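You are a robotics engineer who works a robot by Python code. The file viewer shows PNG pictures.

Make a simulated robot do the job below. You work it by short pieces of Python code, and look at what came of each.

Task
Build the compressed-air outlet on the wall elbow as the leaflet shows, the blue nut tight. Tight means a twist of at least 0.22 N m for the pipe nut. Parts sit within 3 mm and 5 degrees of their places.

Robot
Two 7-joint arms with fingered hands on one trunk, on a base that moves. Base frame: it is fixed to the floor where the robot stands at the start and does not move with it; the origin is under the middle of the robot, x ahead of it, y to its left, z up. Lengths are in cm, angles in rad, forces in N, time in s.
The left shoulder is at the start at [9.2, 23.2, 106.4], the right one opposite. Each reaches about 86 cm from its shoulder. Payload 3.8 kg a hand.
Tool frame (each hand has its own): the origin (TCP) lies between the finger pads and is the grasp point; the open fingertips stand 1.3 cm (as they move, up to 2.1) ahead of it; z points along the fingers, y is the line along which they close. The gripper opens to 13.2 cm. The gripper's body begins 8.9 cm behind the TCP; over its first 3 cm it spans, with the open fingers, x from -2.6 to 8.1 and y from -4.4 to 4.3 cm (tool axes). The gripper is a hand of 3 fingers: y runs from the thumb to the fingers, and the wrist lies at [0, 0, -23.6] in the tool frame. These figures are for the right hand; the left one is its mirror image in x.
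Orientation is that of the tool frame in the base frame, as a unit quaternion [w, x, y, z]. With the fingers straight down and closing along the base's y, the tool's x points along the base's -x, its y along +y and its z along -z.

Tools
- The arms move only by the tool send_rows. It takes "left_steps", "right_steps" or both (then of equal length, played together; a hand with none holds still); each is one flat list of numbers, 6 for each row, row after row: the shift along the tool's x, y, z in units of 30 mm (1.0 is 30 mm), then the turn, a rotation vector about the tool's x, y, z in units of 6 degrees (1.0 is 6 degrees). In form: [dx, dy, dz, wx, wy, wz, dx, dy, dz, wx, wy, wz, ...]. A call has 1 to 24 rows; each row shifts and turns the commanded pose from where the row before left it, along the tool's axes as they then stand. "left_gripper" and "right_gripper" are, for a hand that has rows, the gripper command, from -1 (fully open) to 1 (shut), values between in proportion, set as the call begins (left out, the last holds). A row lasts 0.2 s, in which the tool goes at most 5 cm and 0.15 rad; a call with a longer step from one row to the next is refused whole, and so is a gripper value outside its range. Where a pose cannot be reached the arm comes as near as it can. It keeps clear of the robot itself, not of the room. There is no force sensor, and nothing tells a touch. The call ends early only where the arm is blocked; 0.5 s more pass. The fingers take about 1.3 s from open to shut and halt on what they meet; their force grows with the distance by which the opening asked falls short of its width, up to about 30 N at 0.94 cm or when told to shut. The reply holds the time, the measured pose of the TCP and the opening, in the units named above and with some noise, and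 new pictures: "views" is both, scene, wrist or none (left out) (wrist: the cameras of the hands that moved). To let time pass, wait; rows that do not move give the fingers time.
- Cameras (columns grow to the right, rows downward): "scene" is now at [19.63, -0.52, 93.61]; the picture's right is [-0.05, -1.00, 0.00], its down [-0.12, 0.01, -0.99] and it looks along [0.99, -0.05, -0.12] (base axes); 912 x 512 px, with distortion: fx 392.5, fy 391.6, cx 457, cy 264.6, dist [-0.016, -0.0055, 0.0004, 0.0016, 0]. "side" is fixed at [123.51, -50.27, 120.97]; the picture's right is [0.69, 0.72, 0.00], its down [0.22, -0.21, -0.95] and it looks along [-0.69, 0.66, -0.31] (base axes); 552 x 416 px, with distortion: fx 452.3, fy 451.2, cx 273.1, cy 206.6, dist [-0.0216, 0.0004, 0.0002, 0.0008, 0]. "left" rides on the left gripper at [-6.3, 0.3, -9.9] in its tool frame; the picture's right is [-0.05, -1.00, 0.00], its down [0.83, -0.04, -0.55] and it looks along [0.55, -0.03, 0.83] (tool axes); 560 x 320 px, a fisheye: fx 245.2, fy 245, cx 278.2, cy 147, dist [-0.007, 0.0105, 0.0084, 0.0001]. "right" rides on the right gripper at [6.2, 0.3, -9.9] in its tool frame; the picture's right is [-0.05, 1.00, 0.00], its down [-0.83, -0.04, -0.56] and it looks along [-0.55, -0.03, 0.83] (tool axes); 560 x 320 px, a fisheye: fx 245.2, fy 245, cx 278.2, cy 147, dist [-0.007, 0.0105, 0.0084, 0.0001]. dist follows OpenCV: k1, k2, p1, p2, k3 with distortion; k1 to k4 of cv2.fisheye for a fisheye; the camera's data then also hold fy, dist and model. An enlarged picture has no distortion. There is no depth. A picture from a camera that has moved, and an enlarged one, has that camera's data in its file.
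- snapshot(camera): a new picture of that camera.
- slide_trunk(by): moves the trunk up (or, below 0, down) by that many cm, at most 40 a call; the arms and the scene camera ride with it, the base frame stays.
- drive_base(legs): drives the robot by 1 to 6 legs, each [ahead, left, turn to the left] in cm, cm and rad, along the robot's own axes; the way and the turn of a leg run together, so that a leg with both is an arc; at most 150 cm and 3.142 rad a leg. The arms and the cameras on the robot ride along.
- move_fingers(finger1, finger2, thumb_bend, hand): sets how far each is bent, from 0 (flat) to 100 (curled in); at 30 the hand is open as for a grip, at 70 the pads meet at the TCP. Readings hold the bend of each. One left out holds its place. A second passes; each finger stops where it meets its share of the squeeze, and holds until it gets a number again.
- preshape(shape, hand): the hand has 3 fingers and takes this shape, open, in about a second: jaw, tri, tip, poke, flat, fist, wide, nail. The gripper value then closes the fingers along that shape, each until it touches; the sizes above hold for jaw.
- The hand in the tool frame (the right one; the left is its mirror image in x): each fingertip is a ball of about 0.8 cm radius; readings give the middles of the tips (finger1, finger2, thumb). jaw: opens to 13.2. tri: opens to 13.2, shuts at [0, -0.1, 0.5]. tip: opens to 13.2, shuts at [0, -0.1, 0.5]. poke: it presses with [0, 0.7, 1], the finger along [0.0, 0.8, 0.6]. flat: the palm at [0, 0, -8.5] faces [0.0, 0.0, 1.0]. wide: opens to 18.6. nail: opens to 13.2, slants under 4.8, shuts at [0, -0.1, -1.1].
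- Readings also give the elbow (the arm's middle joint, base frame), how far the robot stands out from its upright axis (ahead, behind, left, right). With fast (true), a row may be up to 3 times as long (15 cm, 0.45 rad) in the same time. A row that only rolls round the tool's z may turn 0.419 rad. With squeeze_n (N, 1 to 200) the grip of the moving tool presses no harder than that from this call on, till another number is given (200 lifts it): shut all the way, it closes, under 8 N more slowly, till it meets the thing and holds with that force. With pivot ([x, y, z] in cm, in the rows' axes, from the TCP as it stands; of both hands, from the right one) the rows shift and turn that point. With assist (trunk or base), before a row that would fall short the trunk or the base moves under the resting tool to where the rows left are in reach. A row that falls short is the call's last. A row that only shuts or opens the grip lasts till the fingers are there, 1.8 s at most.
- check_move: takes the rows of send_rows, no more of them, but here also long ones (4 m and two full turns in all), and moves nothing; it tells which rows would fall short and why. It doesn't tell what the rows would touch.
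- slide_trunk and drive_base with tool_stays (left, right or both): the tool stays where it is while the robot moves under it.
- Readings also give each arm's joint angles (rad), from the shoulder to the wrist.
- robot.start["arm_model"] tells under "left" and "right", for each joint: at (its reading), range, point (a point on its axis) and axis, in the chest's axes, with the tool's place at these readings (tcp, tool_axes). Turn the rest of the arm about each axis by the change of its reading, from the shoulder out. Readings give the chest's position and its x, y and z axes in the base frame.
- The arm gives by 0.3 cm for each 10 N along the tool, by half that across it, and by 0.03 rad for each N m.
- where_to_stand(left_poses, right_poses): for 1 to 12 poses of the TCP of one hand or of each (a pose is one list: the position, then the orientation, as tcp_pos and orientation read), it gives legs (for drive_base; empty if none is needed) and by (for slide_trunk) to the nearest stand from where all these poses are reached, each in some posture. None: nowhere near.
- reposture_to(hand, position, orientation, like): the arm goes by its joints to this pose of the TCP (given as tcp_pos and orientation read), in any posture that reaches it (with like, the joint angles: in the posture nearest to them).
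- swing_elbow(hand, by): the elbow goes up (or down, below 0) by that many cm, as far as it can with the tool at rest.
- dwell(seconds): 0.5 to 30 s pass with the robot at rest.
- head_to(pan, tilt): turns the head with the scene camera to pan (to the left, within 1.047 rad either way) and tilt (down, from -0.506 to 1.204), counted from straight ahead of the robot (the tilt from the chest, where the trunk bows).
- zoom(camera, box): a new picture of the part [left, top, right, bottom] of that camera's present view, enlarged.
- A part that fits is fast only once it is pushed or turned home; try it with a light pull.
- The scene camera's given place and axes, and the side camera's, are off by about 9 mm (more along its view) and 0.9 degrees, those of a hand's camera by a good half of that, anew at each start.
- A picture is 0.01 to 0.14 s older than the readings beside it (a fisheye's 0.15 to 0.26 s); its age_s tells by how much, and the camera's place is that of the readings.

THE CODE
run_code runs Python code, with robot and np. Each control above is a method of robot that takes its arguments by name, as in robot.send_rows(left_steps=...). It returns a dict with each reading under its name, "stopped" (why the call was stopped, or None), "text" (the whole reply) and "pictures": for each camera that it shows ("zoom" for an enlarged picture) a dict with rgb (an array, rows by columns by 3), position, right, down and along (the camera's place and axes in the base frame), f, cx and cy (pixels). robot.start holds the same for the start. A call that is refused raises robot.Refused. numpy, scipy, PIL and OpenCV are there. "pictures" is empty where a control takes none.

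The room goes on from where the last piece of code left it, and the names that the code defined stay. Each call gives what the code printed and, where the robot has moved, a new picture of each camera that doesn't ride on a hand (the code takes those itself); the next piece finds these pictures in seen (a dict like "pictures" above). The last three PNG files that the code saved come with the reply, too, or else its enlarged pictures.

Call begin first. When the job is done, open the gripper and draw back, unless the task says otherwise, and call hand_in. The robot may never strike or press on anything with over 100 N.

Request:
begin()

```text
The code runs in /workdir/runs/start0.
t: 0.0
left_tcp_pos: [46.26, 23.0, 111.54]
left_orientation: [0.0, -0.001, 1.0, 0.001]
left_finger_gap: 13.22
left_shape: jaw
left_bend: [30.0, 30.0, 30.0]
left_fingertips: [[-1.22, 7.35, 0.52], [1.23, 7.48, 0.53], [0.01, -7.52, 0.43]]
left_joint angles: [2.499, 1.332, -1.262, 1.632, -1.059, 2.011, -0.579]
left_elbow: [29.86, 43.66, 121.44]
right_tcp_pos: [39.57, -18.93, 110.52]
right_orientation: [0.001, 0.0, 1.0, 0.0]
right_finger_gap: 13.23
right_shape: jaw
right_bend: [30.0, 30.0, 30.0]
right_fingertips: [[1.19, 7.37, 0.5], [-1.22, 7.39, 0.56], [0.0, -7.53, 0.44]]
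right_joint angles: [2.402, 1.316, -1.035, 1.878, 2.19, -2.011, -0.267]
right_elbow: [30.29, -43.7, 119.85]
trunk travel left (down, up): [-35.0, 13.2]
robot x, y, heading: [0.18, -0.0, -0.001]
stands out: [54.9, 28.0, 50.4, 50.7]
chest position: [4.74, -0.01, 104.93]
chest axes: [[0.874, 0.0, -0.4859], [0.0, 1.0, 0.0], [0.4859, 0.0, 0.874]]
head pan, tilt: [-0.049, 0.124]
at 0 s; pictures: scene, side
```

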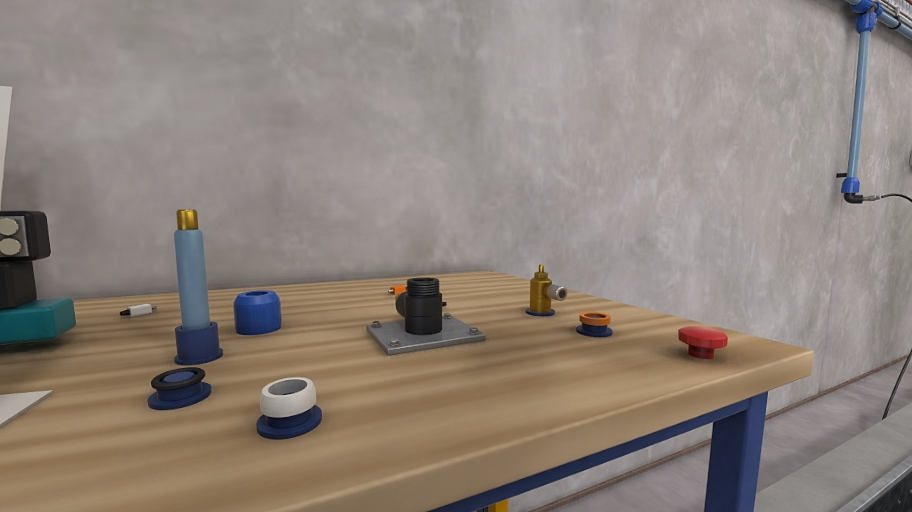

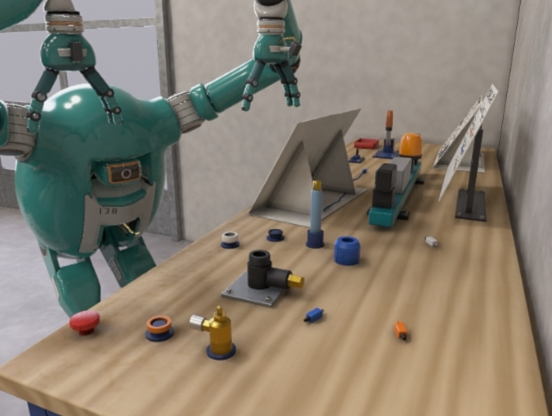

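```python
print(robot.start.keys())
print(robot.start['arm_model'])
r=robot.head_to(pan=0.8,tilt=0.1)
print(r['text'])
from PIL import Image
Image.fromarray(r['pictures']['scene']['rgb']).save('a.png')
```

```text
dict_keys(['stopped', 'text', 't', 'left_tcp_pos', 'left_orientation', 'left_finger_gap', 'left_shape', 'left_bend', 'left_fingertips', 'left_joint angles', 'left_elbow', 'right_tcp_pos', 'right_orientation', 'right_finger_gap', 'right_shape', 'right_bend', 'right_fingertips', 'right_joint angles', 'right_elbow', 'trunk travel left (down, up)', 'robot x, y, heading', 'stands out', 'chest position', 'chest axes', 'head pan, tilt', 'pictures', 'arm_model'])
{'left': {'at': [2.49914, 1.33099, -1.26222, 1.63171, -1.06011, 2.00992, -0.5798], 'range': [[-1.15192, 2.96706], [-0.40143, 2.56563], [-2.56563, 2.56563], [0.03491, 2.51327], [-2.86234, 2.86234], [-2.00713, 2.00713], [-3.00197, 3.00197]], 'point': [[2.0, 17.39, 0.0], [3.22, 23.21, 3.51], [6.2, 29.96, 9.76], [13.88, 43.59, 26.29], [17.0, 38.32, 34.16], [21.6, 23.02, 46.58], [24.28, 23.01, 41.77]], 'axis': [[0.0, -0.9553, -0.2955], [-0.8006, -0.1771, 0.5725], [-0.308, -0.6979, -0.6466], [0.9189, -0.0421, -0.3923], [-0.2273, 0.7562, -0.6136], [0.7304, 0.5491, 0.4061], [-0.4863, 0.0006, 0.8738]], 'slides': [False, False, False, False, False, False, False], 'tcp': [33.09, 23.0, 25.93], 'tool_axes': [[-0.8738, -0.0015, -0.4863], [-0.001, 1.0, -0.0012], [0.4863, -0.0006, -0.8738]]}, 'right': {'at': [2.40175, 1.31598, -1.03533, 1.87832, 2.19056, -2.0101, -0.26756], 'range': [[-1.15192, 2.96706], [-0.40143, 2.56563], [-2.56563, 2.56563], [0.03491, 2.51327], [-2.86234, 2.86234], [-2.00713, 2.00713], [-3.00197, 3.00197]], 'point': [[2.0, -17.39, 0.0], [3.38, -23.24, 3.39], [6.81, -29.99, 9.41], [15.17, -43.66, 25.57],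 [16.3, -36.7, 32.62], [16.36, -19.04, 42.51], [19.03, -19.04, 37.7]], 'axis': [[0.0, -0.9553, 0.2955], [0.7386, -0.1992, -0.6441], [0.3552, -0.697, 0.6229], [-0.9276, -0.1802, 0.3273], [0.0029, 0.8725, 0.4886], [0.8429, -0.2651, 0.4683], [0.4858, 0.0005, -0.8741]], 'slides': [False, False, False, False, False, False, False], 'tcp': [27.84, -19.03, 21.85], 'tool_axes': [[-0.8741, 0.0007, -0.4858], [0.0004, 1.0, 0.0008], [0.4858, 0.0005, -0.8741]]}}
t: 1.4
left_tcp_pos: [46.26, 23.0, 111.54]
left_orientation: [0.0, -0.001, 1.0, 0.001]
left_finger_gap: 13.22
left_shape: jaw
left_bend: [30.0, 30.0, 30.0]
left_fingertips: [[-1.22, 7.35, 0.52], [1.23, 7.48, 0.53], [0.01, -7.52, 0.43]]
left_joint angles: [2.499, 1.332, -1.262, 1.632, -1.059, 2.011, -0.579]
left_elbow: [29.86, 43.66, 121.44]
right_tcp_pos: [39.57, -18.93, 110.52]
right_orientation: [0.001, 0.0, 1.0, 0.0]
right_finger_gap: 13.23
right_shape: jaw
right_bend: [30.0, 30.0, 30.0]
right_fingertips: [[1.19, 7.37, 0.5], [-1.22, 7.39, 0.56], [0.0, -7.53, 0.44]]
right_joint angles: [2.402, 1.316, -1.035, 1.878, 2.19, -2.011, -0.267]
right_elbow: [30.29, -43.7, 119.85]
trunk travel left (down, up): [-35.0, 13.2]
robot x, y, heading: [0.18, -0.0, -0.001]
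stands out: [54.9, 28.0, 50.4, 50.7]
chest position: [4.74, -0.01, 104.93]
chest axes: [[0.874, 0.0, -0.4859], [0.0, 1.0, 0.0], [0.4859, 0.0, 0.874]]
head pan, tilt: [0.599, 0.099]
cut short: leg 1
at 1 s; pictures: scene, side, a.png
```

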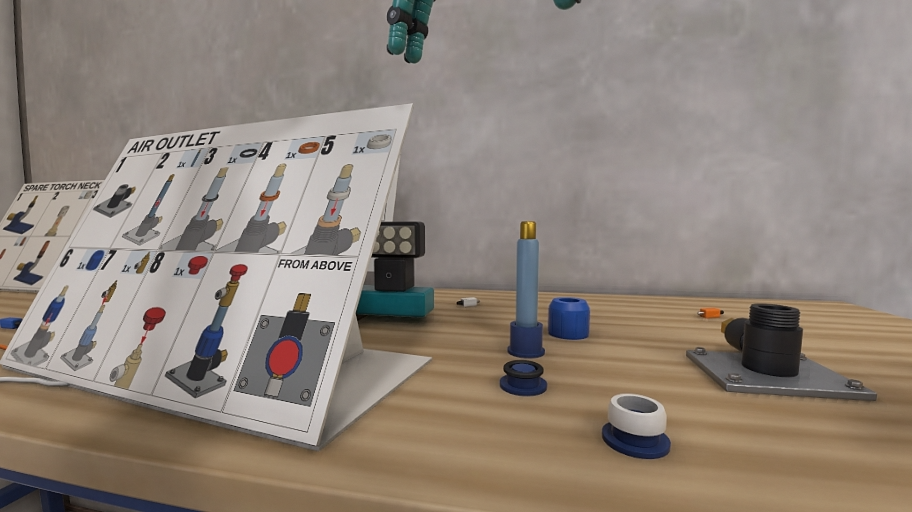

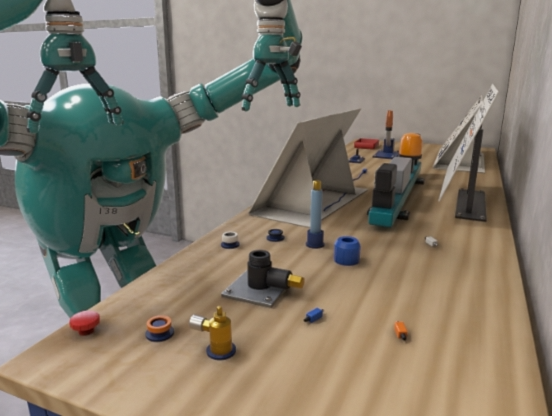

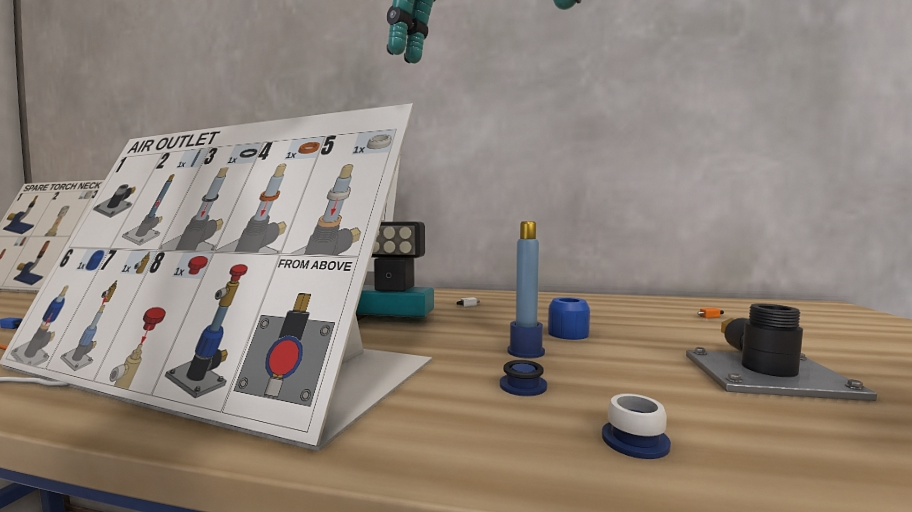

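```python
def save(p,name):
    Image.fromarray(p['rgb']).save(name)
for i,b in enumerate([[80,130,280,260],[250,115,410,265],[0,240,200,400]]):
    r=robot.zoom(camera='scene',box=b)
    p=r['pictures']['zoom']; print(p['rgb'].shape,{k:v for k,v in p.items() if k!='rgb'})
    save(p,f'z{i}.png')
```

```text
(514, 912, 3) {'position': array([17.79,  5.9 , 93.86]), 'right': array([ 0.5633, -0.8262,  0.    ]), 'down': array([-0.0826, -0.0563, -0.995 ]), 'along': array([ 0.8221,  0.5605, -0.0999]), 'f': 1502.7, 'cx': 1540.3, 'cy': 531.7, 'age_s': 0.043}
(514, 912, 3) {'position': array([17.79,  5.9 , 93.86]), 'right': array([ 0.5633, -0.8262,  0.    ]), 'down': array([-0.0826, -0.0563, -0.995 ]), 'along': array([ 0.8221,  0.5605, -0.0999]), 'f': 1327.9, 'cx': 889.7, 'cy': 512.5, 'age_s': 0.043}
(514, 912, 3) {'position': array([17.79,  5.9 , 93.86]), 'right': array([ 0.5633, -0.8262,  0.    ]), 'down': array([-0.0826, -0.0563, -0.995 ]), 'along': array([ 0.8221,  0.5605, -0.0999]), 'f': 1203.3, 'cx': 1546.4, 'cy': 79.4, 'age_s': 0.043}
at 1 s; pictures: z0.png, z1.png, z2.png
```

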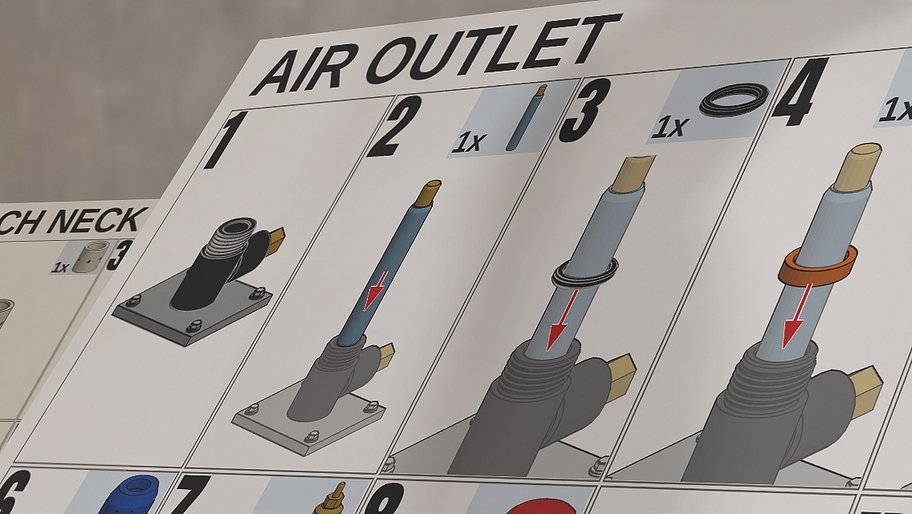

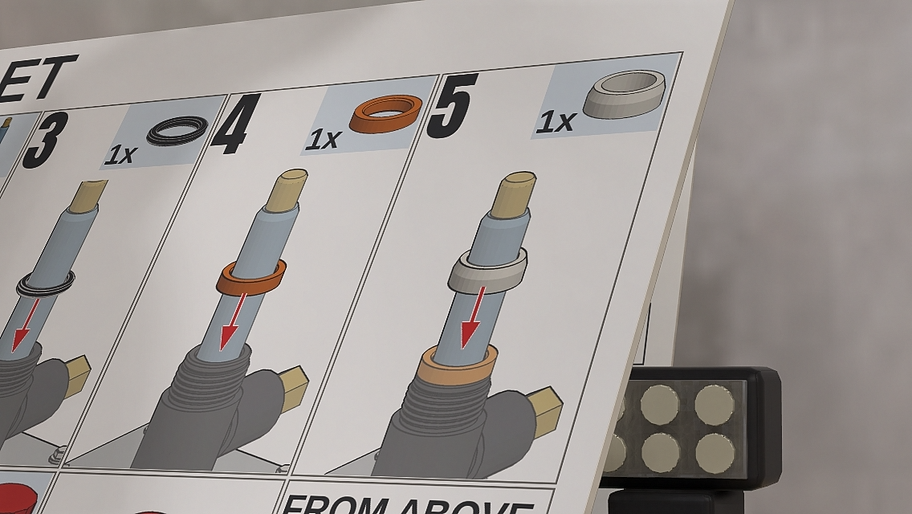

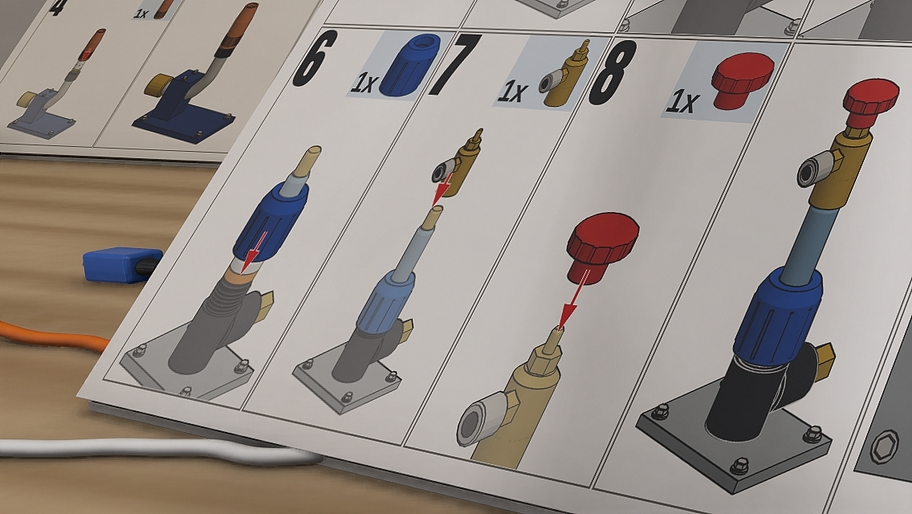

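```python
for i,b in enumerate([[150,245,370,430],[480,210,700,470],[670,280,890,410]]):
    r=robot.zoom(camera='scene',box=b)
    p=r['pictures']['zoom']
    save(p,f'z{i}.png')
```

```text
at 1 s; pictures: z0.png, z1.png, z2.png
```

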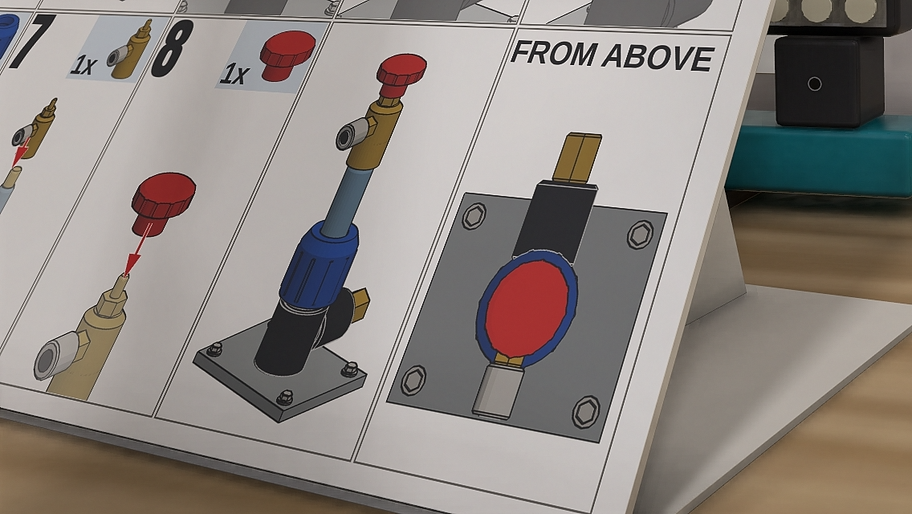

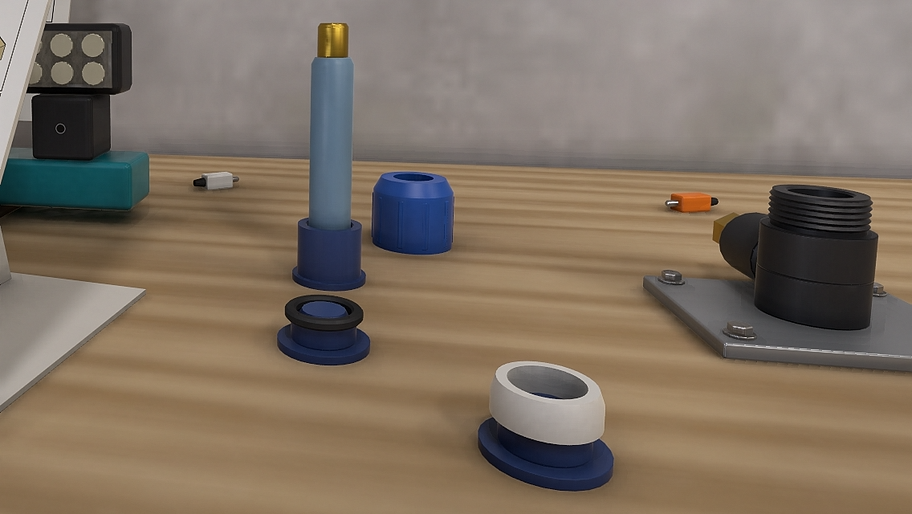

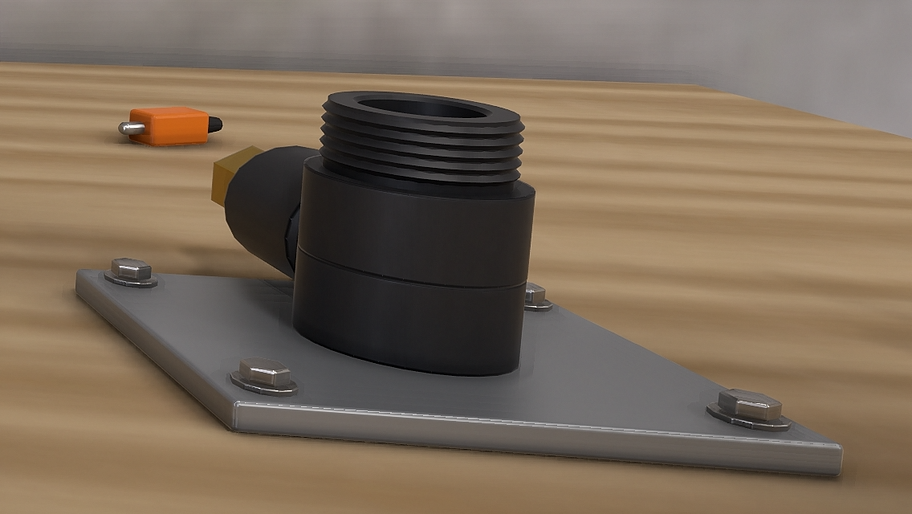

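```python
P={}
P['s_left']=seen['scene']
r=robot.head_to(pan=-0.25,tilt=0.25)
P['s_right']=r['pictures']['scene']
print({k:v for k,v in P['s_right'].items() if k!='rgb'})
r=robot.zoom(camera='scene',box=[420,190,660,330]); save(r['pictures']['zoom'],'z0.png')
r=robot.snapshot(camera='left'); P['l0']=r['pictures']['left']; save(P['l0'],'z1.png')
print({k:v for k,v in P['l0'].items() if k!='rgb'})
r=robot.snapshot(camera='right'); P['r0']=r['pictures']['right']; save(P['r0'],'z2.png')
```

```text
{'position': array([19.38, -2.63, 92.29]), 'right': array([-0.2482, -0.9687,  0.    ]), 'down': array([-0.2387,  0.0612, -0.9692]), 'along': array([ 0.9388, -0.2406, -0.2464]), 'f': 392.5, 'cx': 457.0, 'cy': 264.6, 'fy': 391.6, 'dist': array([-0.016 , -0.0055,  0.0004,  0.0016,  0.    ]), 'model': 'radial', 'age_s': 0.048}
{'position': array([ 52.48,  23.36, 121.4 ]), 'right': array([ 5.420e-02, -9.986e-01,  8.000e-04]), 'down': array([-0.8308, -0.0447,  0.5547]), 'along': array([-0.5539, -0.0308, -0.8321]), 'f': 245.2, 'cx': 278.2, 'cy': 147.0, 'fy': 245.0, 'dist': array([-0.007 ,  0.0105,  0.0084,  0.0001]), 'model': 'fisheye', 'age_s': 0.185}
at 3 s; pictures: scene, side, z0.png, z1.png, z2.png
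```

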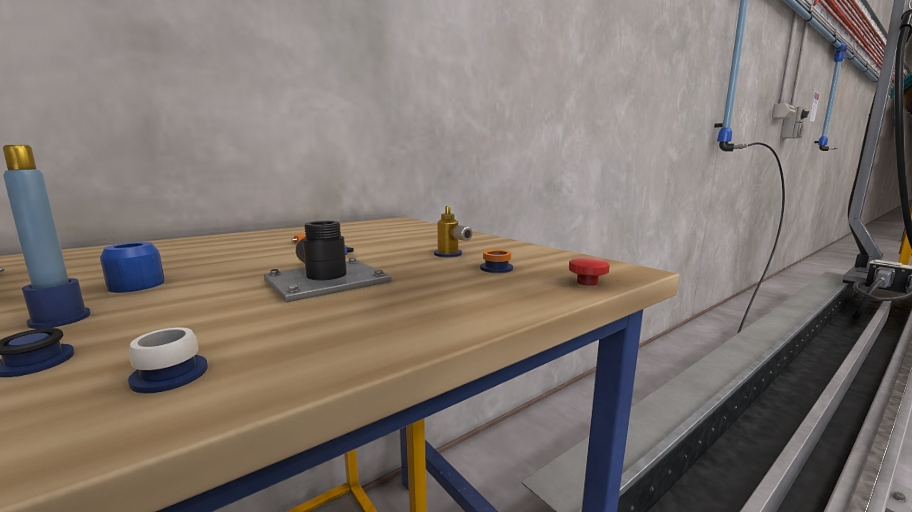

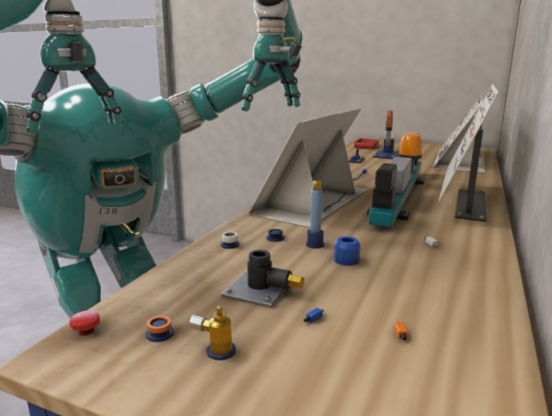

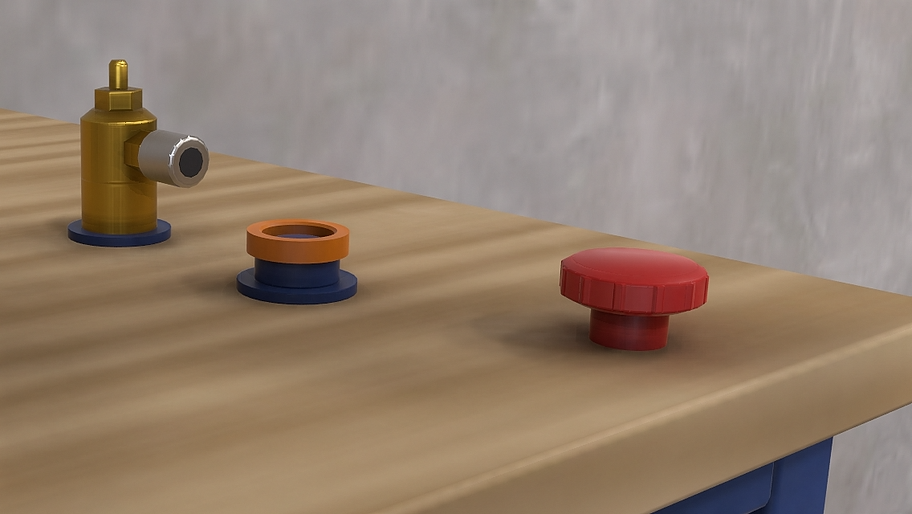

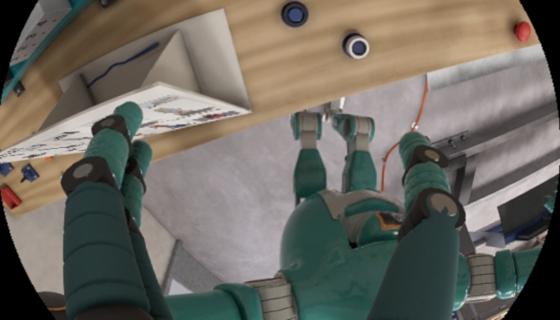

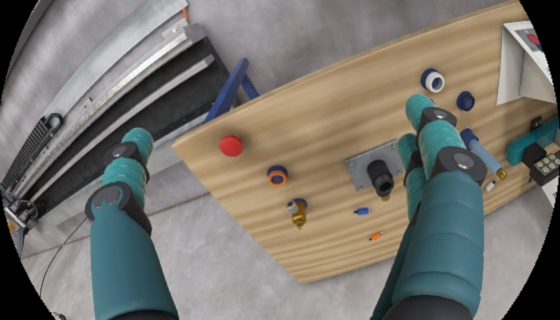

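```python
import cv2, time
from scipy.spatial.transform import Rotation as Rot
np.set_printoptions(precision=3,suppress=True,linewidth=160)
def camR(p): return np.stack([p['right'],p['down'],p['along']],1)
def orth(R):
    U,_,V=np.linalg.svd(R); return U@V
def K_(p): return np.array([[p['f'],0,p['cx']],[0,p.get('fy',p['f']),p['cy']],[0,0,1.]])
def ray_c(p,u,v):
    pt=np.array([[[u,v]]],float)
    m=p.get('model')
    if m=='fisheye':
        x=(u-p['cx'])/p['f']; y=(v-p['cy'])/p['fy']; td=np.hypot(x,y); k=p['dist']; th=td
        for _ in range(20):
            th=td/(1+k[0]*th**2+k[1]*th**4+k[2]*th**6+k[3]*th**8)
        s=np.sin(th)/max(td,1e-9)
        return np.array([x*s,y*s,np.cos(th)])
    if m=='radial':
        q=cv2.undistortPoints(pt,K_(p),np.array(p['dist'],float))[0,0]
    else: q=np.array([(u-p['cx'])/p['f'],(v-p['cy'])/p['f']])
    d=np.array([q[0],q[1],1.]); return d/np.linalg.norm(d)
def ray(p,u,v):
    return np.array(p['position'],float), orth(camR(p))@ray_c(p,u,v)
def proj_c(p,Xc):
    Xc=np.atleast_2d(Xc); m=p.get('model')
    if m=='fisheye':
        r=np.hypot(Xc[:,0],Xc[:,1]); th=np.arctan2(r,Xc[:,2]); k=p['dist']
        td=th*(1+k[0]*th**2+k[1]*th**4+k[2]*th**6+k[3]*th**8)
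        s=td/np.maximum(r,1e-9)
        return np.stack([p['cx']+p['f']*Xc[:,0]*s,p['cy']+p['fy']*Xc[:,1]*s],1)
    x=Xc[:,0]/Xc[:,2]; y=Xc[:,1]/Xc[:,2]
    if m=='radial':
        k1,k2,p1,p2,k3=p['dist']; r2=x*x+y*y; g=1+k1*r2+k2*r2**2+k3*r2**3
        x,y=x*g+2*p1*x*y+p2*(r2+2*x*x), y*g+p1*(r2+2*y*y)+2*p2*x*y
    return np.stack([p['cx']+p['f']*x,p['cy']+p.get('fy',p['f'])*y],1)
def proj(p,X):
    X=np.atleast_2d(np.array(X,float))
    return proj_c(p,(X-np.array(p['position']))@orth(camR(p)))
def tri(obs):
    A=np.zeros((3,3)); b=np.zeros(3); rs=[]
    for p,u,v in obs:
        o,d=ray(p,u,v); M=np.eye(3)-np.outer(d,d); A+=M; b+=M@o; rs.append((o,M))
    X=np.linalg.solve(A,b)
    return X,np.array([np.linalg.norm(M@(X-o)) for o,M in rs])
def onz(p,u,v,z):
    o,d=ray(p,u,v); return o+d*(z-o[2])/d[2]
S0=robot.start['pictures']['scene']; SD=robot.start['pictures']['side']
print('elbow top',tri([(S0,423,280),(SD,259,255),(P['r0'],384,186),(P['s_left'],774,308)]))
print('white',tri([(S0,288,386),(SD,230,236),(P['r0'],434,80),(P['l0'],357,46),(P['s_left'],637,403)]))
print('oring',tri([(S0,178,377),(SD,276,232),(P['r0'],466,101),(P['l0'],294,13),(P['s_left'],523,368)]))
print('pipe top',tri([(S0,187,210),(SD,317,181),(P['r0'],504,175),(P['s_left'],528,222)]))
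print('nut top',tri([(S0,257,293),(SD,347,240),(P['s_left'],569,300)]))
print('valve top',tri([(S0,541,265),(SD,219,306),(P['r0'],299,228)]))
print('orange',tri([(S0,595,315),(SD,159,322),(P['r0'],277,177)]))
print('red',tri([(S0,703,329),(SD,85,316),(P['r0'],231,146)]))
print('table corner',tri([(S0,813,352),(P['r0'],173,144),(P['s_right'],679,274)]))
print('leaflet top corner',tri([(S0,12,87),(SD,361,109),(P['s_left'],412,103)]))
print('leaflet bottom corner',tri([(SD,250,213),(P['s_left'],317,446),(P['l0'],251,112)]))
```

```text
elbow top (array([66.314,  1.284, 86.251]), array([0.324, 0.565, 0.444, 0.443]))
white (array([46.17 , 10.128, 81.86 ]), array([0.13 , 0.615, 0.518, 0.597, 0.22 ]))
oring (array([50.503, 20.763, 80.972]), array([0.345, 0.853, 0.396, 0.503, 0.351]))
pipe top (array([59.643, 24.764, 94.746]), array([0.65 , 0.789, 0.422, 0.528]))
nut top (array([69.869, 22.966, 84.085]), array([0.41 , 0.705, 0.357]))
valve top (array([ 76.816, -16.036,  87.017]), array([0.734, 0.464, 0.503]))
orange (array([ 66.444, -20.271,  81.676]), array([0.447, 0.3  , 0.382]))
red (array([ 57.857, -28.407,  82.323]), array([0.556, 0.35 , 0.411]))
table corner (array([ 59.446, -42.67 ,  78.527]), array([0.189, 0.282, 0.149]))
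leaflet top corner (array([ 59.29 ,  41.023, 108.886]), array([2.693, 1.447, 1.262]))
leaflet bottom corner (array([32.698, 27.488, 80.127]), array([0.845, 0.76 , 0.197]))
at 3 s; pictures: none, as the robot has not moved
```

```python
for (u,v) in [(813,352),(600,420),(330,505)]: print(onz(S0,u,v,78.6))
for (u,v) in [(173,144),(300,88),(500,5)]: print(onz(P['r0'],u,v,78.6))
for (u,v) in [(0,371),(100,301),(220,225)]: print(onz(SD,u,v,78.6))
r=robot.zoom(camera='side',box=[0,0,320,330]); save(r['pictures']['zoom'],'z0.png')
r=robot.zoom(camera='side',box=[190,170,380,320]); save(r['pictures']['zoom'],'z1.png')
r=robot.zoom(camera='side',box=[50,280,260,380]); save(r['pictures']['zoom'],'z2.png')
```

```text
[ 59.143 -42.106  78.6  ]
[ 46.34  -12.401  78.6  ]
[38.526  5.214 78.6  ]
[ 59.19  -42.815  78.6  ]
[ 48.659 -15.455  78.6  ]
[28.481 27.594 78.6  ]
[ 57.086 -41.104  78.6  ]
[ 47.521 -21.866  78.6  ]
[30.142 19.552 78.6  ]
at 3 s; pictures: z0.png, z1.png, z2.png
```

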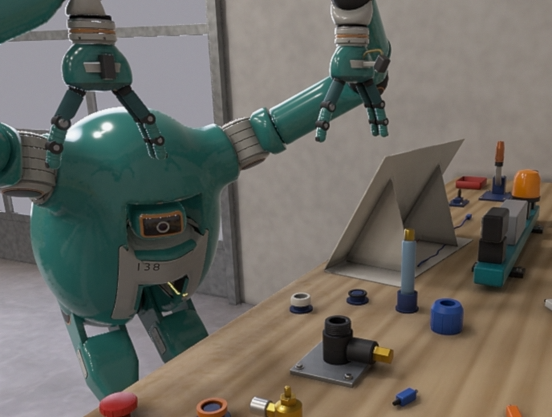

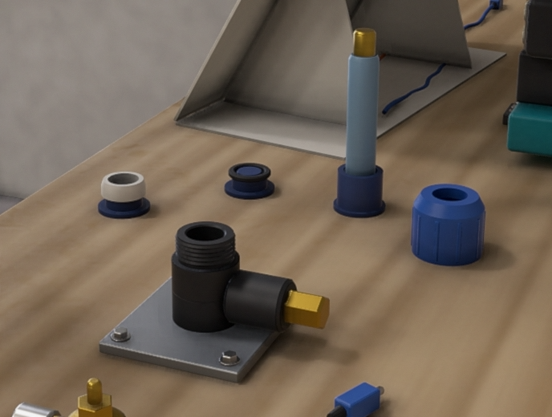

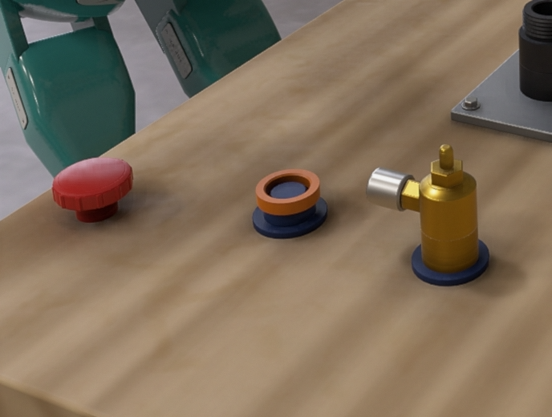

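```python
AM=robot.start['arm_model']
def q2R(q): return Rot.from_quat([q[1],q[2],q[3],q[0]]).as_matrix()
def R2q(R):
    q=Rot.from_matrix(R).as_quat(); return [float(q[3]),float(q[0]),float(q[1]),float(q[2])]
def fk_chest(h,q,pts=False):
    m=AM[h]; R=np.eye(3); t=np.zeros(3); out=[]
    for i in range(7):
        a=np.array(m['axis'][i]); a/=np.linalg.norm(a); p=np.array(m['point'][i])
        out.append(R@p+t)
        Ri=Rot.from_rotvec(a*(q[i]-m['at'][i])).as_matrix()
        t=t+R@(p-Ri@p); R=R@Ri
    X=R@np.array(m['tcp'])+t; Rt=R@orth(np.array(m['tool_axes']).T)
    return (X,Rt,np.array(out)) if pts else (X,Rt)
def chest(r): return np.array(r['chest position']),orth(np.array(r['chest axes']).T)
def fk(h,q,ch):
    X,R,pt=fk_chest(h,q,True); return ch[0]+ch[1]@X, ch[1]@R, ch[0]+pt@ch[1].T
for h in ['left','right']:
    print(fk(h,robot.start[h+'_joint angles'],chest(robot.start)))
def Rdown(yaw):
    # fingers down; yaw=0: tool x=-X, y=+Y
    return Rot.from_rotvec([0,0,yaw]).as_matrix()@np.diag([-1.,1,-1])
TH=np.radians(23.6)
poses=[[46.2,10.1,82],[50.5,20.8,81],[59.6,24.8,92],[69.9,23,83],[66.3,1.3,86],[66.3,1.3,108],[76.8,-16,84],[66.4,-20.3,82],[57.9,-28.4,82]]
print(robot.where_to_stand(right_poses=[p+R2q(Rdown(TH)) for p in poses])['text'])
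```

```text
(array([ 46.221,  23.03 , 111.518]), array([[-1.   , -0.002, -0.001],
       [-0.002,  1.   , -0.001],
       [ 0.001, -0.001, -1.   ]]), array([[  6.488,  17.38 , 103.958],
       [  9.26 ,  23.2  , 106.433],
       [ 14.895,  29.957, 110.445],
       [ 29.626,  43.605, 121.156],
       [ 36.179,  38.341, 126.522],
       [ 46.242,  23.05 , 135.15 ],
       [ 46.24 ,  23.04 , 129.643]]))
(array([ 39.698, -19.06 , 110.52 ]), array([[-1.   ,  0.002,  0.001],
       [ 0.002,  1.   , -0.   ],
       [-0.001, -0.   , -1.   ]]), array([[  6.488, -17.4  , 103.958],
       [  9.341, -23.25 , 106.251],
       [ 15.264, -30.   , 109.847],
       [ 30.42 , -43.67 , 119.913],
       [ 34.832, -36.713, 125.53 ],
       [ 39.687, -19.057, 134.155],
       [ 39.687, -19.06 , 128.654]]))
legs: [[15.0, 7.5, 0.0], [0.0, 0.0, 0.524]]
by: 0.0
at 3 s; pictures: scene, side
```

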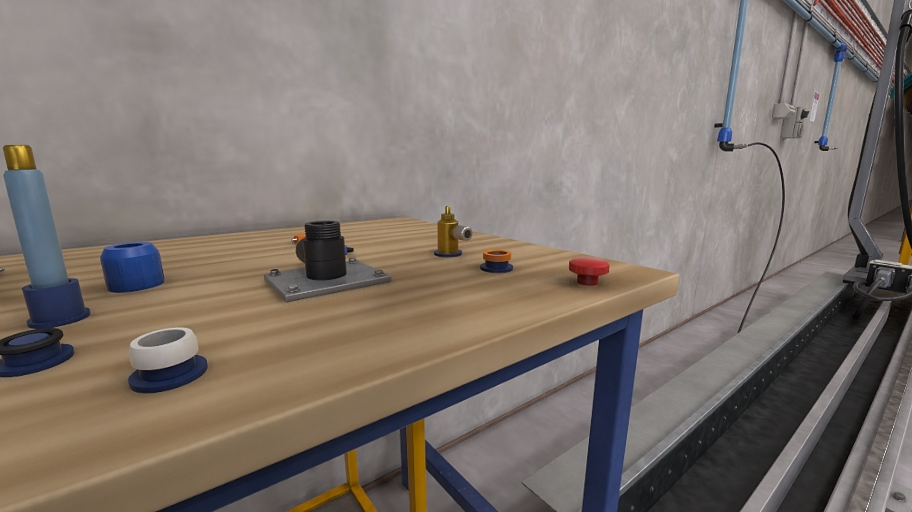

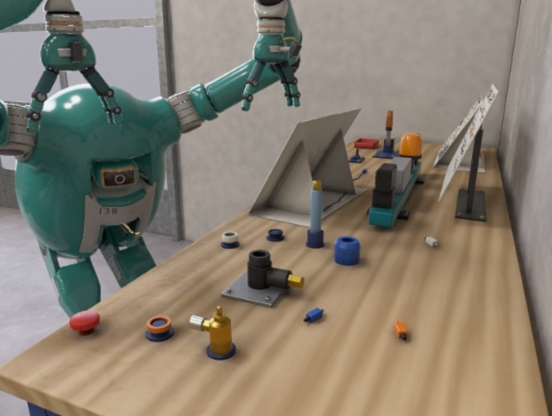

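```python
def show(r,keys=('t','right_tcp_pos','right_orientation','right_finger_gap','right_bend','right_joint angles')):
    print({k:r[k] for k in keys if k in r}, 'stopped:',r['stopped'])
r=robot.slide_trunk(by=8)
print(r['text'])
```

```text
t: 4.5
left_tcp_pos: [46.23, 22.98, 119.26]
left_orientation: [0.0, -0.002, 1.0, 0.001]
left_finger_gap: 13.22
left_shape: jaw
left_bend: [30.0, 30.0, 30.0]
left_fingertips: [[-1.22, 7.35, 0.52], [1.23, 7.48, 0.53], [0.01, -7.52, 0.43]]
left_joint angles: [2.236, 1.244, -1.187, 1.548, -1.126, 2.005, -0.635]
left_elbow: [28.58, 42.85, 129.11]
right_tcp_pos: [39.65, -18.92, 118.37]
right_orientation: [0.0, 0.0, 1.0, 0.001]
right_finger_gap: 13.23
right_shape: jaw
right_bend: [30.0, 30.0, 30.0]
right_fingertips: [[1.19, 7.37, 0.5], [-1.22, 7.39, 0.56], [0.0, -7.53, 0.44]]
right_joint angles: [2.15, 1.241, -0.988, 1.812, 2.117, -2.009, -0.33]
right_elbow: [28.69, -42.93, 127.97]
trunk travel left (down, up): [-43.0, 5.2]
robot x, y, heading: [0.18, -0.0, -0.001]
stands out: [55.0, 28.0, 49.5, 50.2]
chest position: [2.17, 0.06, 113.35]
chest axes: [[0.9441, 0.0, -0.3296], [0.0, 1.0, -0.0001], [0.3296, 0.0001, 0.9441]]
head pan, tilt: [-0.251, 0.25]
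at 5 s; pictures: scene, side
```

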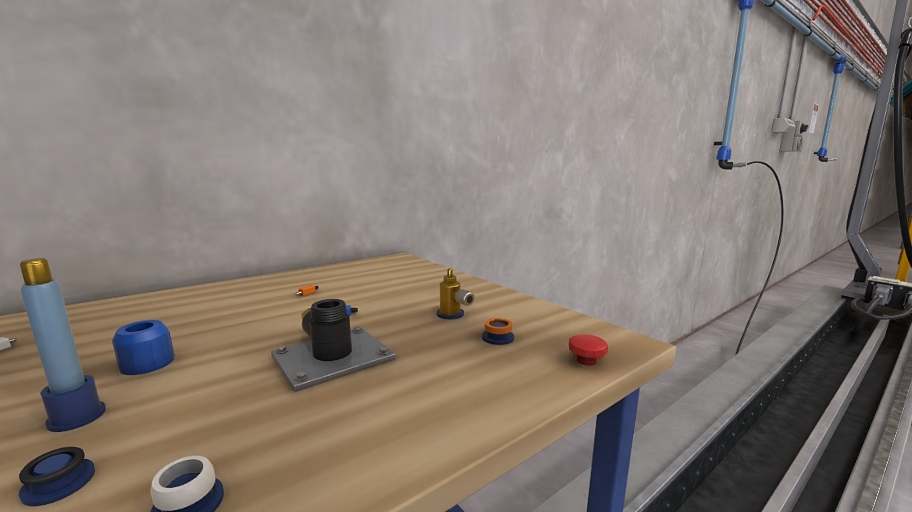

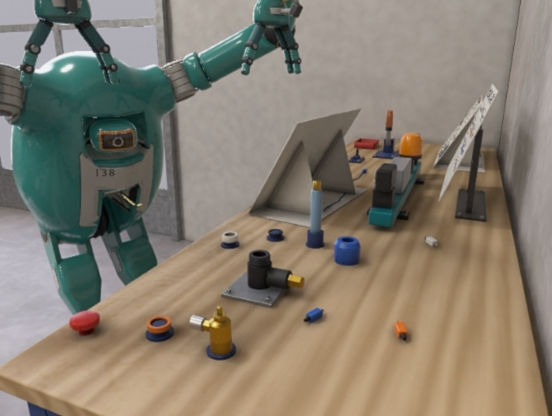

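```python
P['s_up']=seen['scene']
r=robot.drive_base(legs=[[0,0,0.412],[8,-7,0]])
print(r['text'])
r=robot.snapshot(camera='left'); save(r['pictures']['left'],'z1.png'); P['l1']=r['pictures']['left']
r=robot.zoom(camera='side',box=[0,40,320,380]); save(r['pictures']['zoom'],'z0.png')
```

```text
t: 7.4
left_tcp_pos: [43.13, 36.5, 119.38]
left_orientation: [0.001, -0.207, 0.978, 0.0]
left_finger_gap: 13.22
left_shape: jaw
left_bend: [30.0, 30.0, 30.0]
left_fingertips: [[-1.22, 7.35, 0.52], [1.23, 7.48, 0.53], [0.01, -7.52, 0.43]]
left_joint angles: [2.238, 1.244, -1.187, 1.548, -1.124, 2.007, -0.634]
left_elbow: [18.54, 47.27, 129.52]
right_tcp_pos: [53.86, -4.68, 118.4]
right_orientation: [0.0, -0.204, 0.979, 0.0]
right_finger_gap: 13.23
right_shape: jaw
right_bend: [30.0, 30.0, 30.0]
right_fingertips: [[1.19, 7.37, 0.5], [-1.22, 7.39, 0.56], [0.0, -7.53, 0.44]]
right_joint angles: [2.154, 1.243, -0.988, 1.812, 2.119, -2.009, -0.33]
right_elbow: [53.52, -31.04, 128.04]
trunk travel left (down, up): [-43.0, 5.2]
robot x, y, heading: [10.02, -3.33, 0.416]
stands out: [55.0, 28.0, 49.4, 50.3]
chest position: [11.84, -2.35, 113.35]
chest axes: [[0.8643, 0.3798, -0.3297], [-0.402, 0.9156, 0.0007], [0.3021, 0.132, 0.9441]]
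head pan, tilt: [-0.251, 0.25]
at 7 s; pictures: scene, side, z1.png, z0.png
```

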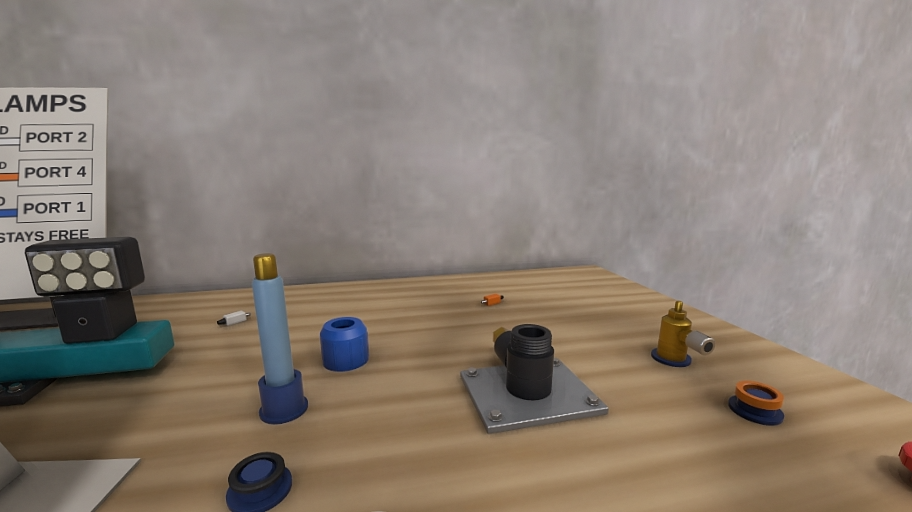

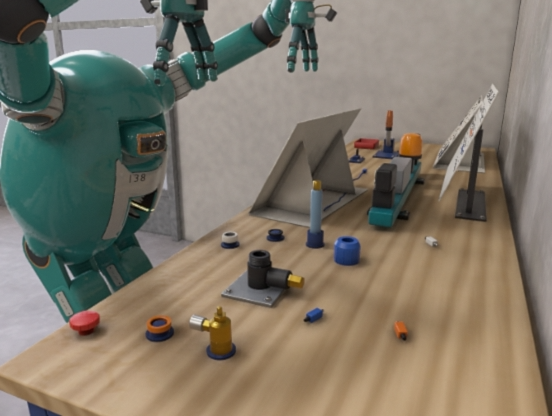

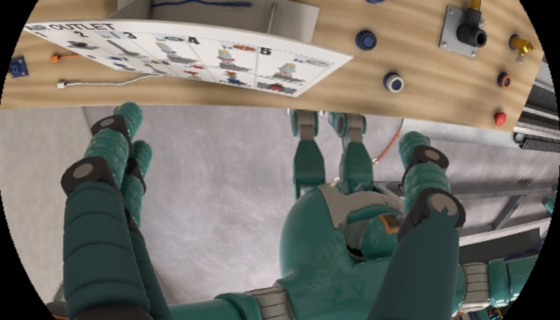

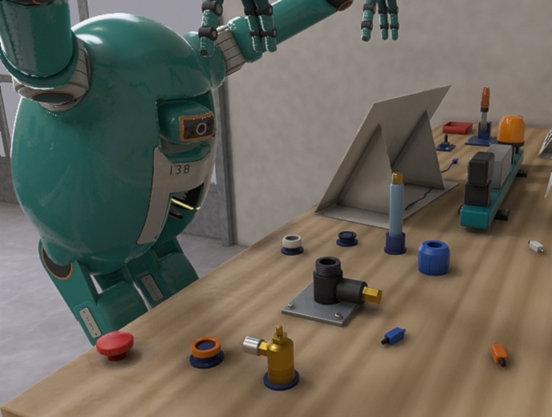

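```python
from scipy.optimize import least_squares
last=r
def ik(h,X,R,ch,q0,w=0.05):
    rg=np.array(AM[h]['range']); q0=np.clip(np.array(q0,float),rg[:,0]+1e-3,rg[:,1]-1e-3)
    Xc=ch[1].T@(np.array(X)-ch[0]); Rc=ch[1].T@R
    def f(q):
        x,r=fk_chest(h,q)
        return np.r_[x-Xc,20*Rot.from_matrix(r@Rc.T).as_rotvec(),w*(q-q0)]
    s=least_squares(f,q0,bounds=(rg[:,0],rg[:,1]),max_nfev=40)
    return s.x,np.linalg.norm(s.fun[:6])
U=np.array([np.cos(TH),np.sin(TH),0]); V=np.array([-np.sin(TH),np.cos(TH),0]); Z=np.array([0,0,1.])
ch=chest(r); 
print('knee',[ (onz(P['l1'],306,112,z)@U) for z in (40,50,60)], 'base u',np.array([10.02,-3.33,0])@U)
print('thigh',[ (onz(P['l1'],308,160,z)@U) for z in (60,70,80)])
names=['white','oring','pipe','pipehi','nut','elbow','elbowhi','valve','orange','red']
pts=[[46.2,10.1,82],[50.5,20.8,81],[59.6,24.8,92],[59.6,24.8,103],[69.9,23,83],[66.3,1.3,88],[66.3,1.3,110],[76.8,-16,84],[66.4,-20.3,82],[57.9,-28.4,82]]
for du in (4,8,11):
    c2=(ch[0]+du*U,ch[1]); print('du',du)
    for n,p in zip(names,pts):
        q,e=ik('right',p,Rdown(TH),c2,r['right_joint angles']); print(' ',n,q.round(2),round(e,2))
```

```text
Traceback (most recent call last):
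  File "code10", line 13, in <module>
    ch=chest(r);
  File "code7", line 15, in chest
    def chest(r): return np.array(r['chest position']),orth(np.array(r['chest axes']).T)
                                  ~^^^^^^^^^^^^^^^^^^
KeyError: 'chest position'
at 7 s; pictures: none, as the robot has not moved
```

```python
print(robot.snapshot(camera='left').keys())
last=robot.dwell(seconds=0.5); r=last
ch=chest(r); 
print('knee',[ (onz(P['l1'],306,112,z)@U) for z in (40,50,60)], 'base u',np.array([10.02,-3.33,0])@U)
print('thigh',[ (onz(P['l1'],308,160,z)@U) for z in (60,70,80)])
names=['white','oring','pipe','pipehi','nut','elbow','elbowhi','valve','orange','red']
pts=[[46.2,10.1,82],[50.5,20.8,81],[59.6,24.8,92],[59.6,24.8,103],[69.9,23,83],[66.3,1.3,88],[66.3,1.3,110],[76.8,-16,84],[66.4,-20.3,82],[57.9,-28.4,82]]
for du in (4,8,11):
    c2=(ch[0]+du*U,ch[1]); print('du',du)
    for n,p in zip(names,pts):
        q,e=ik('right',p,Rdown(TH),c2,r['right_joint angles']); print(' ',n,q.round(2),round(e,2))
```

```text
dict_keys(['stopped', 'text', 'taken', 'pictures'])
knee [np.float64(18.693961845375156), np.float64(23.35266830602261), np.float64(28.011374766670066)] base u 7.848792271799181
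thigh [np.float64(9.467481987209876), np.float64(16.80362026701127), np.float64(24.139758546812665)]
du 4
  white [ 1.61  0.68 -1.35  2.1   1.34 -1.52  0.19] 0.0
  oring [ 1.75  0.45 -1.43  1.6   1.45 -1.41 -0.04] 0.0
  pipe [ 1.94  0.42 -1.34  1.2   1.64 -1.54 -0.38] 0.0
  pipehi [ 2.11  0.44 -1.27  1.11  1.76 -1.7  -0.42] 0.0
  nut [ 1.82  0.32 -1.42  0.72  1.61 -1.42 -0.79] 0.0
  elbow [ 1.65  1.1  -1.27  1.8   1.57 -1.48 -0.5 ] 0.0
  elbowhi [ 2.01  1.12 -1.11  1.62  1.86 -1.87 -0.55] 0.0
  valve [ 1.38  1.37 -1.15  1.55  1.58 -1.39 -1.06] 0.0
  orange [ 1.42  1.65 -1.42  2.01  1.57 -1.14 -0.87] 0.0
  red [ 1.47  1.99 -1.68  2.29  1.49 -0.96 -0.92] 0.0
du 8
  white [ 1.58  0.66 -1.35  2.21  1.3  -1.56  0.32] 0.0
  oring [ 1.76  0.46 -1.47  1.74  1.43 -1.39  0.1 ] 0.0
  pipe [ 1.93  0.48 -1.34  1.4   1.64 -1.54 -0.23] 0.0
  pipehi [ 2.1   0.5  -1.25  1.33  1.77 -1.7  -0.27] 0.0
  nut [ 1.79  0.45 -1.4   1.06  1.56 -1.42 -0.58] 0.0
  elbow [ 1.62  1.16 -1.26  1.97  1.56 -1.47 -0.4 ] 0.0
  elbowhi [ 1.99  1.19 -1.07  1.79  1.92 -1.86 -0.44] 0.0
  valve [ 1.29  1.47 -1.1   1.73  1.57 -1.36 -0.99] 0.0
  orange [ 1.43  1.75 -1.48  2.15  1.53 -1.09 -0.82] 0.0
  red [ 1.49  2.09 -1.77  2.4   1.42 -0.93 -0.91] 0.0
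du 11
  white [ 1.56  0.62 -1.36  2.29  1.28 -1.59  0.42] 0.0
  oring [ 1.73  0.45 -1.44  1.84  1.39 -1.44  0.19] 0.0
  pipe [ 1.92  0.5  -1.32  1.53  1.63 -1.55 -0.13] 0.0
  pipehi [ 2.1   0.53 -1.23  1.46  1.79 -1.69 -0.16] 0.0
  nut [ 1.77  0.51 -1.39  1.25  1.53 -1.42 -0.46] 0.0
  elbow [ 1.6   1.2  -1.25  2.09  1.55 -1.47 -0.32] 0.0
  elbowhi [ 1.99  1.24 -1.05  1.9   1.97 -1.85 -0.37] 0.0
  valve [ 1.4   1.57 -1.3   1.86  1.61 -1.25 -0.94] 0.0
  orange [ 1.43  1.82 -1.53  2.25  1.49 -1.05 -0.78] 0.0
  red [ 1.51  2.18 -1.85  2.47  1.36 -0.9  -0.92] 0.0
at 8 s; pictures: scene, side
```

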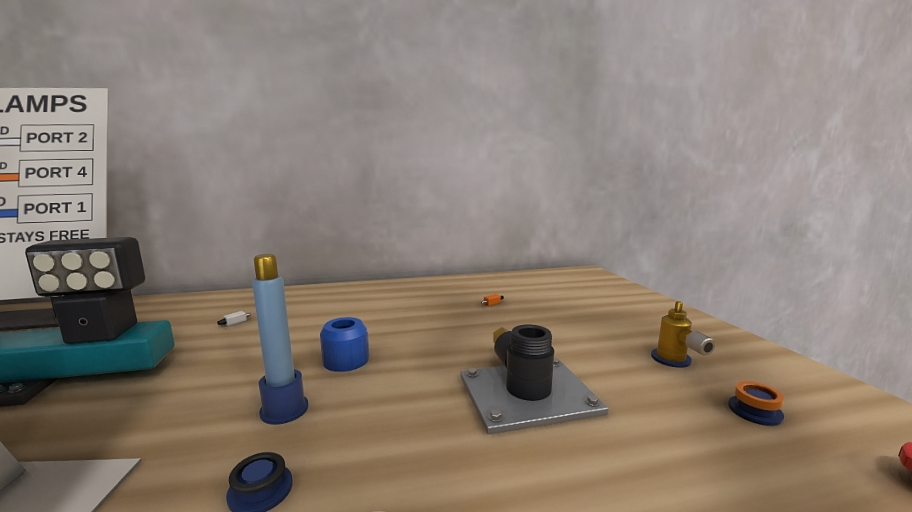

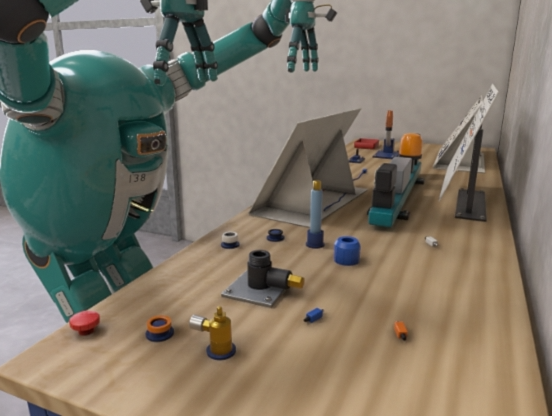

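```python
r=robot.drive_base(legs=[[6,0,0]]); last=r
print(r['robot x, y, heading'],r['stopped'])
r=robot.head_to(pan=-0.3,tilt=0.45); last=r
for sh in ['tri','tip','nail','jaw']:
    r=robot.preshape(shape=sh,hand='right'); print(sh,r['right_fingertips'],r['right_finger_gap'],r['right_tcp_pos'],r['right_orientation'])
    for g in (0.0,0.3,0.55):
        r=robot.send_rows(right_steps=[0]*6*3,right_gripper=g); print('   ',g,r['right_fingertips'],r['right_finger_gap'],r['right_bend'],r['right_tcp_pos'])
    r=robot.send_rows(right_steps=[0]*6,right_gripper=-1)
last=r
```

```text
[15.82, -0.5, 0.413] None
tri [[1.19, 7.37, 0.5], [-1.22, 7.39, 0.56], [0.0, -7.53, 0.44]] 13.23 [59.44, -2.21, 118.48] [0.001, -0.205, 0.979, 0.001]
    0.0 [[1.2, 4.05, 0.42], [-1.2, 4.0, 0.51], [0.03, -4.18, 0.52]] 6.57 [50.0, 50.0, 50.0] [59.44, -2.21, 118.48]
    0.3 [[1.18, 3.16, 0.52], [-1.22, 3.09, 0.51], [0.05, -3.16, 0.39]] 4.51 [56.0, 56.0, 56.0] [59.44, -2.21, 118.48]
    0.55 [[1.12, 2.22, 0.51], [-1.2, 2.32, 0.46], [-0.02, -2.36, 0.39]] 2.95 [61.0, 61.0, 61.0] [59.44, -2.21, 118.48]
tip [[1.19, 7.37, 0.46], [-1.19, 7.4, 0.53], [0.02, -7.53, 0.47]] 13.08 [59.44, -2.21, 118.48] [0.001, -0.205, 0.979, 0.001]
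    0.0 [[1.21, 4.14, 0.5], [-1.2, 4.11, 0.48], [-0.01, -4.3, 0.44]] 6.61 [50.0, 50.0, 50.0] [59.44, -2.21, 118.48]
    0.3 [[1.23, 3.01, 0.43], [-1.24, 3.13, 0.55], [-0.03, -3.22, 0.48]] 4.63 [56.0, 56.0, 56.0] [59.44, -2.21, 118.48]
    0.55 [[1.2, 2.35, 0.62], [-1.21, 2.35, 0.61], [-0.06, -2.37, 0.44]] 2.85 [61.0, 61.0, 61.0] [59.44, -2.21, 118.48]
nail [[1.2, 7.44, 0.47], [-1.16, 7.47, 0.59], [0.0, -7.43, 0.39]] 13.13 [59.44, -2.2, 118.48] [0.001, -0.205, 0.979, 0.001]
    0.0 [[1.23, 4.0, 0.26], [-1.23, 4.05, 0.26], [0.09, -4.07, 0.12]] 6.66 [51.0, 51.0, 45.0] [59.44, -2.21, 118.48]
    0.3 [[1.15, 3.11, -1.12], [-1.27, 3.11, -1.18], [0.02, -3.25, -1.2]] 4.77 [60.0, 60.0, 42.0] [59.44, -2.21, 118.48]
    0.55 [[1.2, 2.29, -1.07], [-1.2, 2.21, -1.1], [0.05, -2.38, -1.23]] 2.84 [66.0, 66.0, 50.0] [59.44, -2.21, 118.48]
jaw [[1.16, 7.43, 0.57], [-1.21, 7.4, 0.52], [-0.01, -7.4, 0.38]] 13.08 [59.44, -2.2, 118.48] [0.001, -0.205, 0.979, 0.001]
    0.0 [[1.29, 4.16, 0.46], [-1.22, 4.15, 0.54], [-0.03, -4.25, 0.35]] 6.61 [50.0, 50.0, 50.0] [59.44, -2.21, 118.48]
    0.3 [[1.18, 3.13, 0.46], [-1.19, 3.06, 0.46], [-0.05, -3.26, 0.38]] 4.6 [56.0, 56.0, 56.0] [59.44, -2.21, 118.48]
    0.55 [[1.22, 2.3, 0.55], [-1.19, 2.28, 0.5], [-0.01, -2.41, 0.33]] 2.94 [61.0, 61.0, 61.0] [59.44, -2.21, 118.48]
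at 41 s; pictures: scene, side
```

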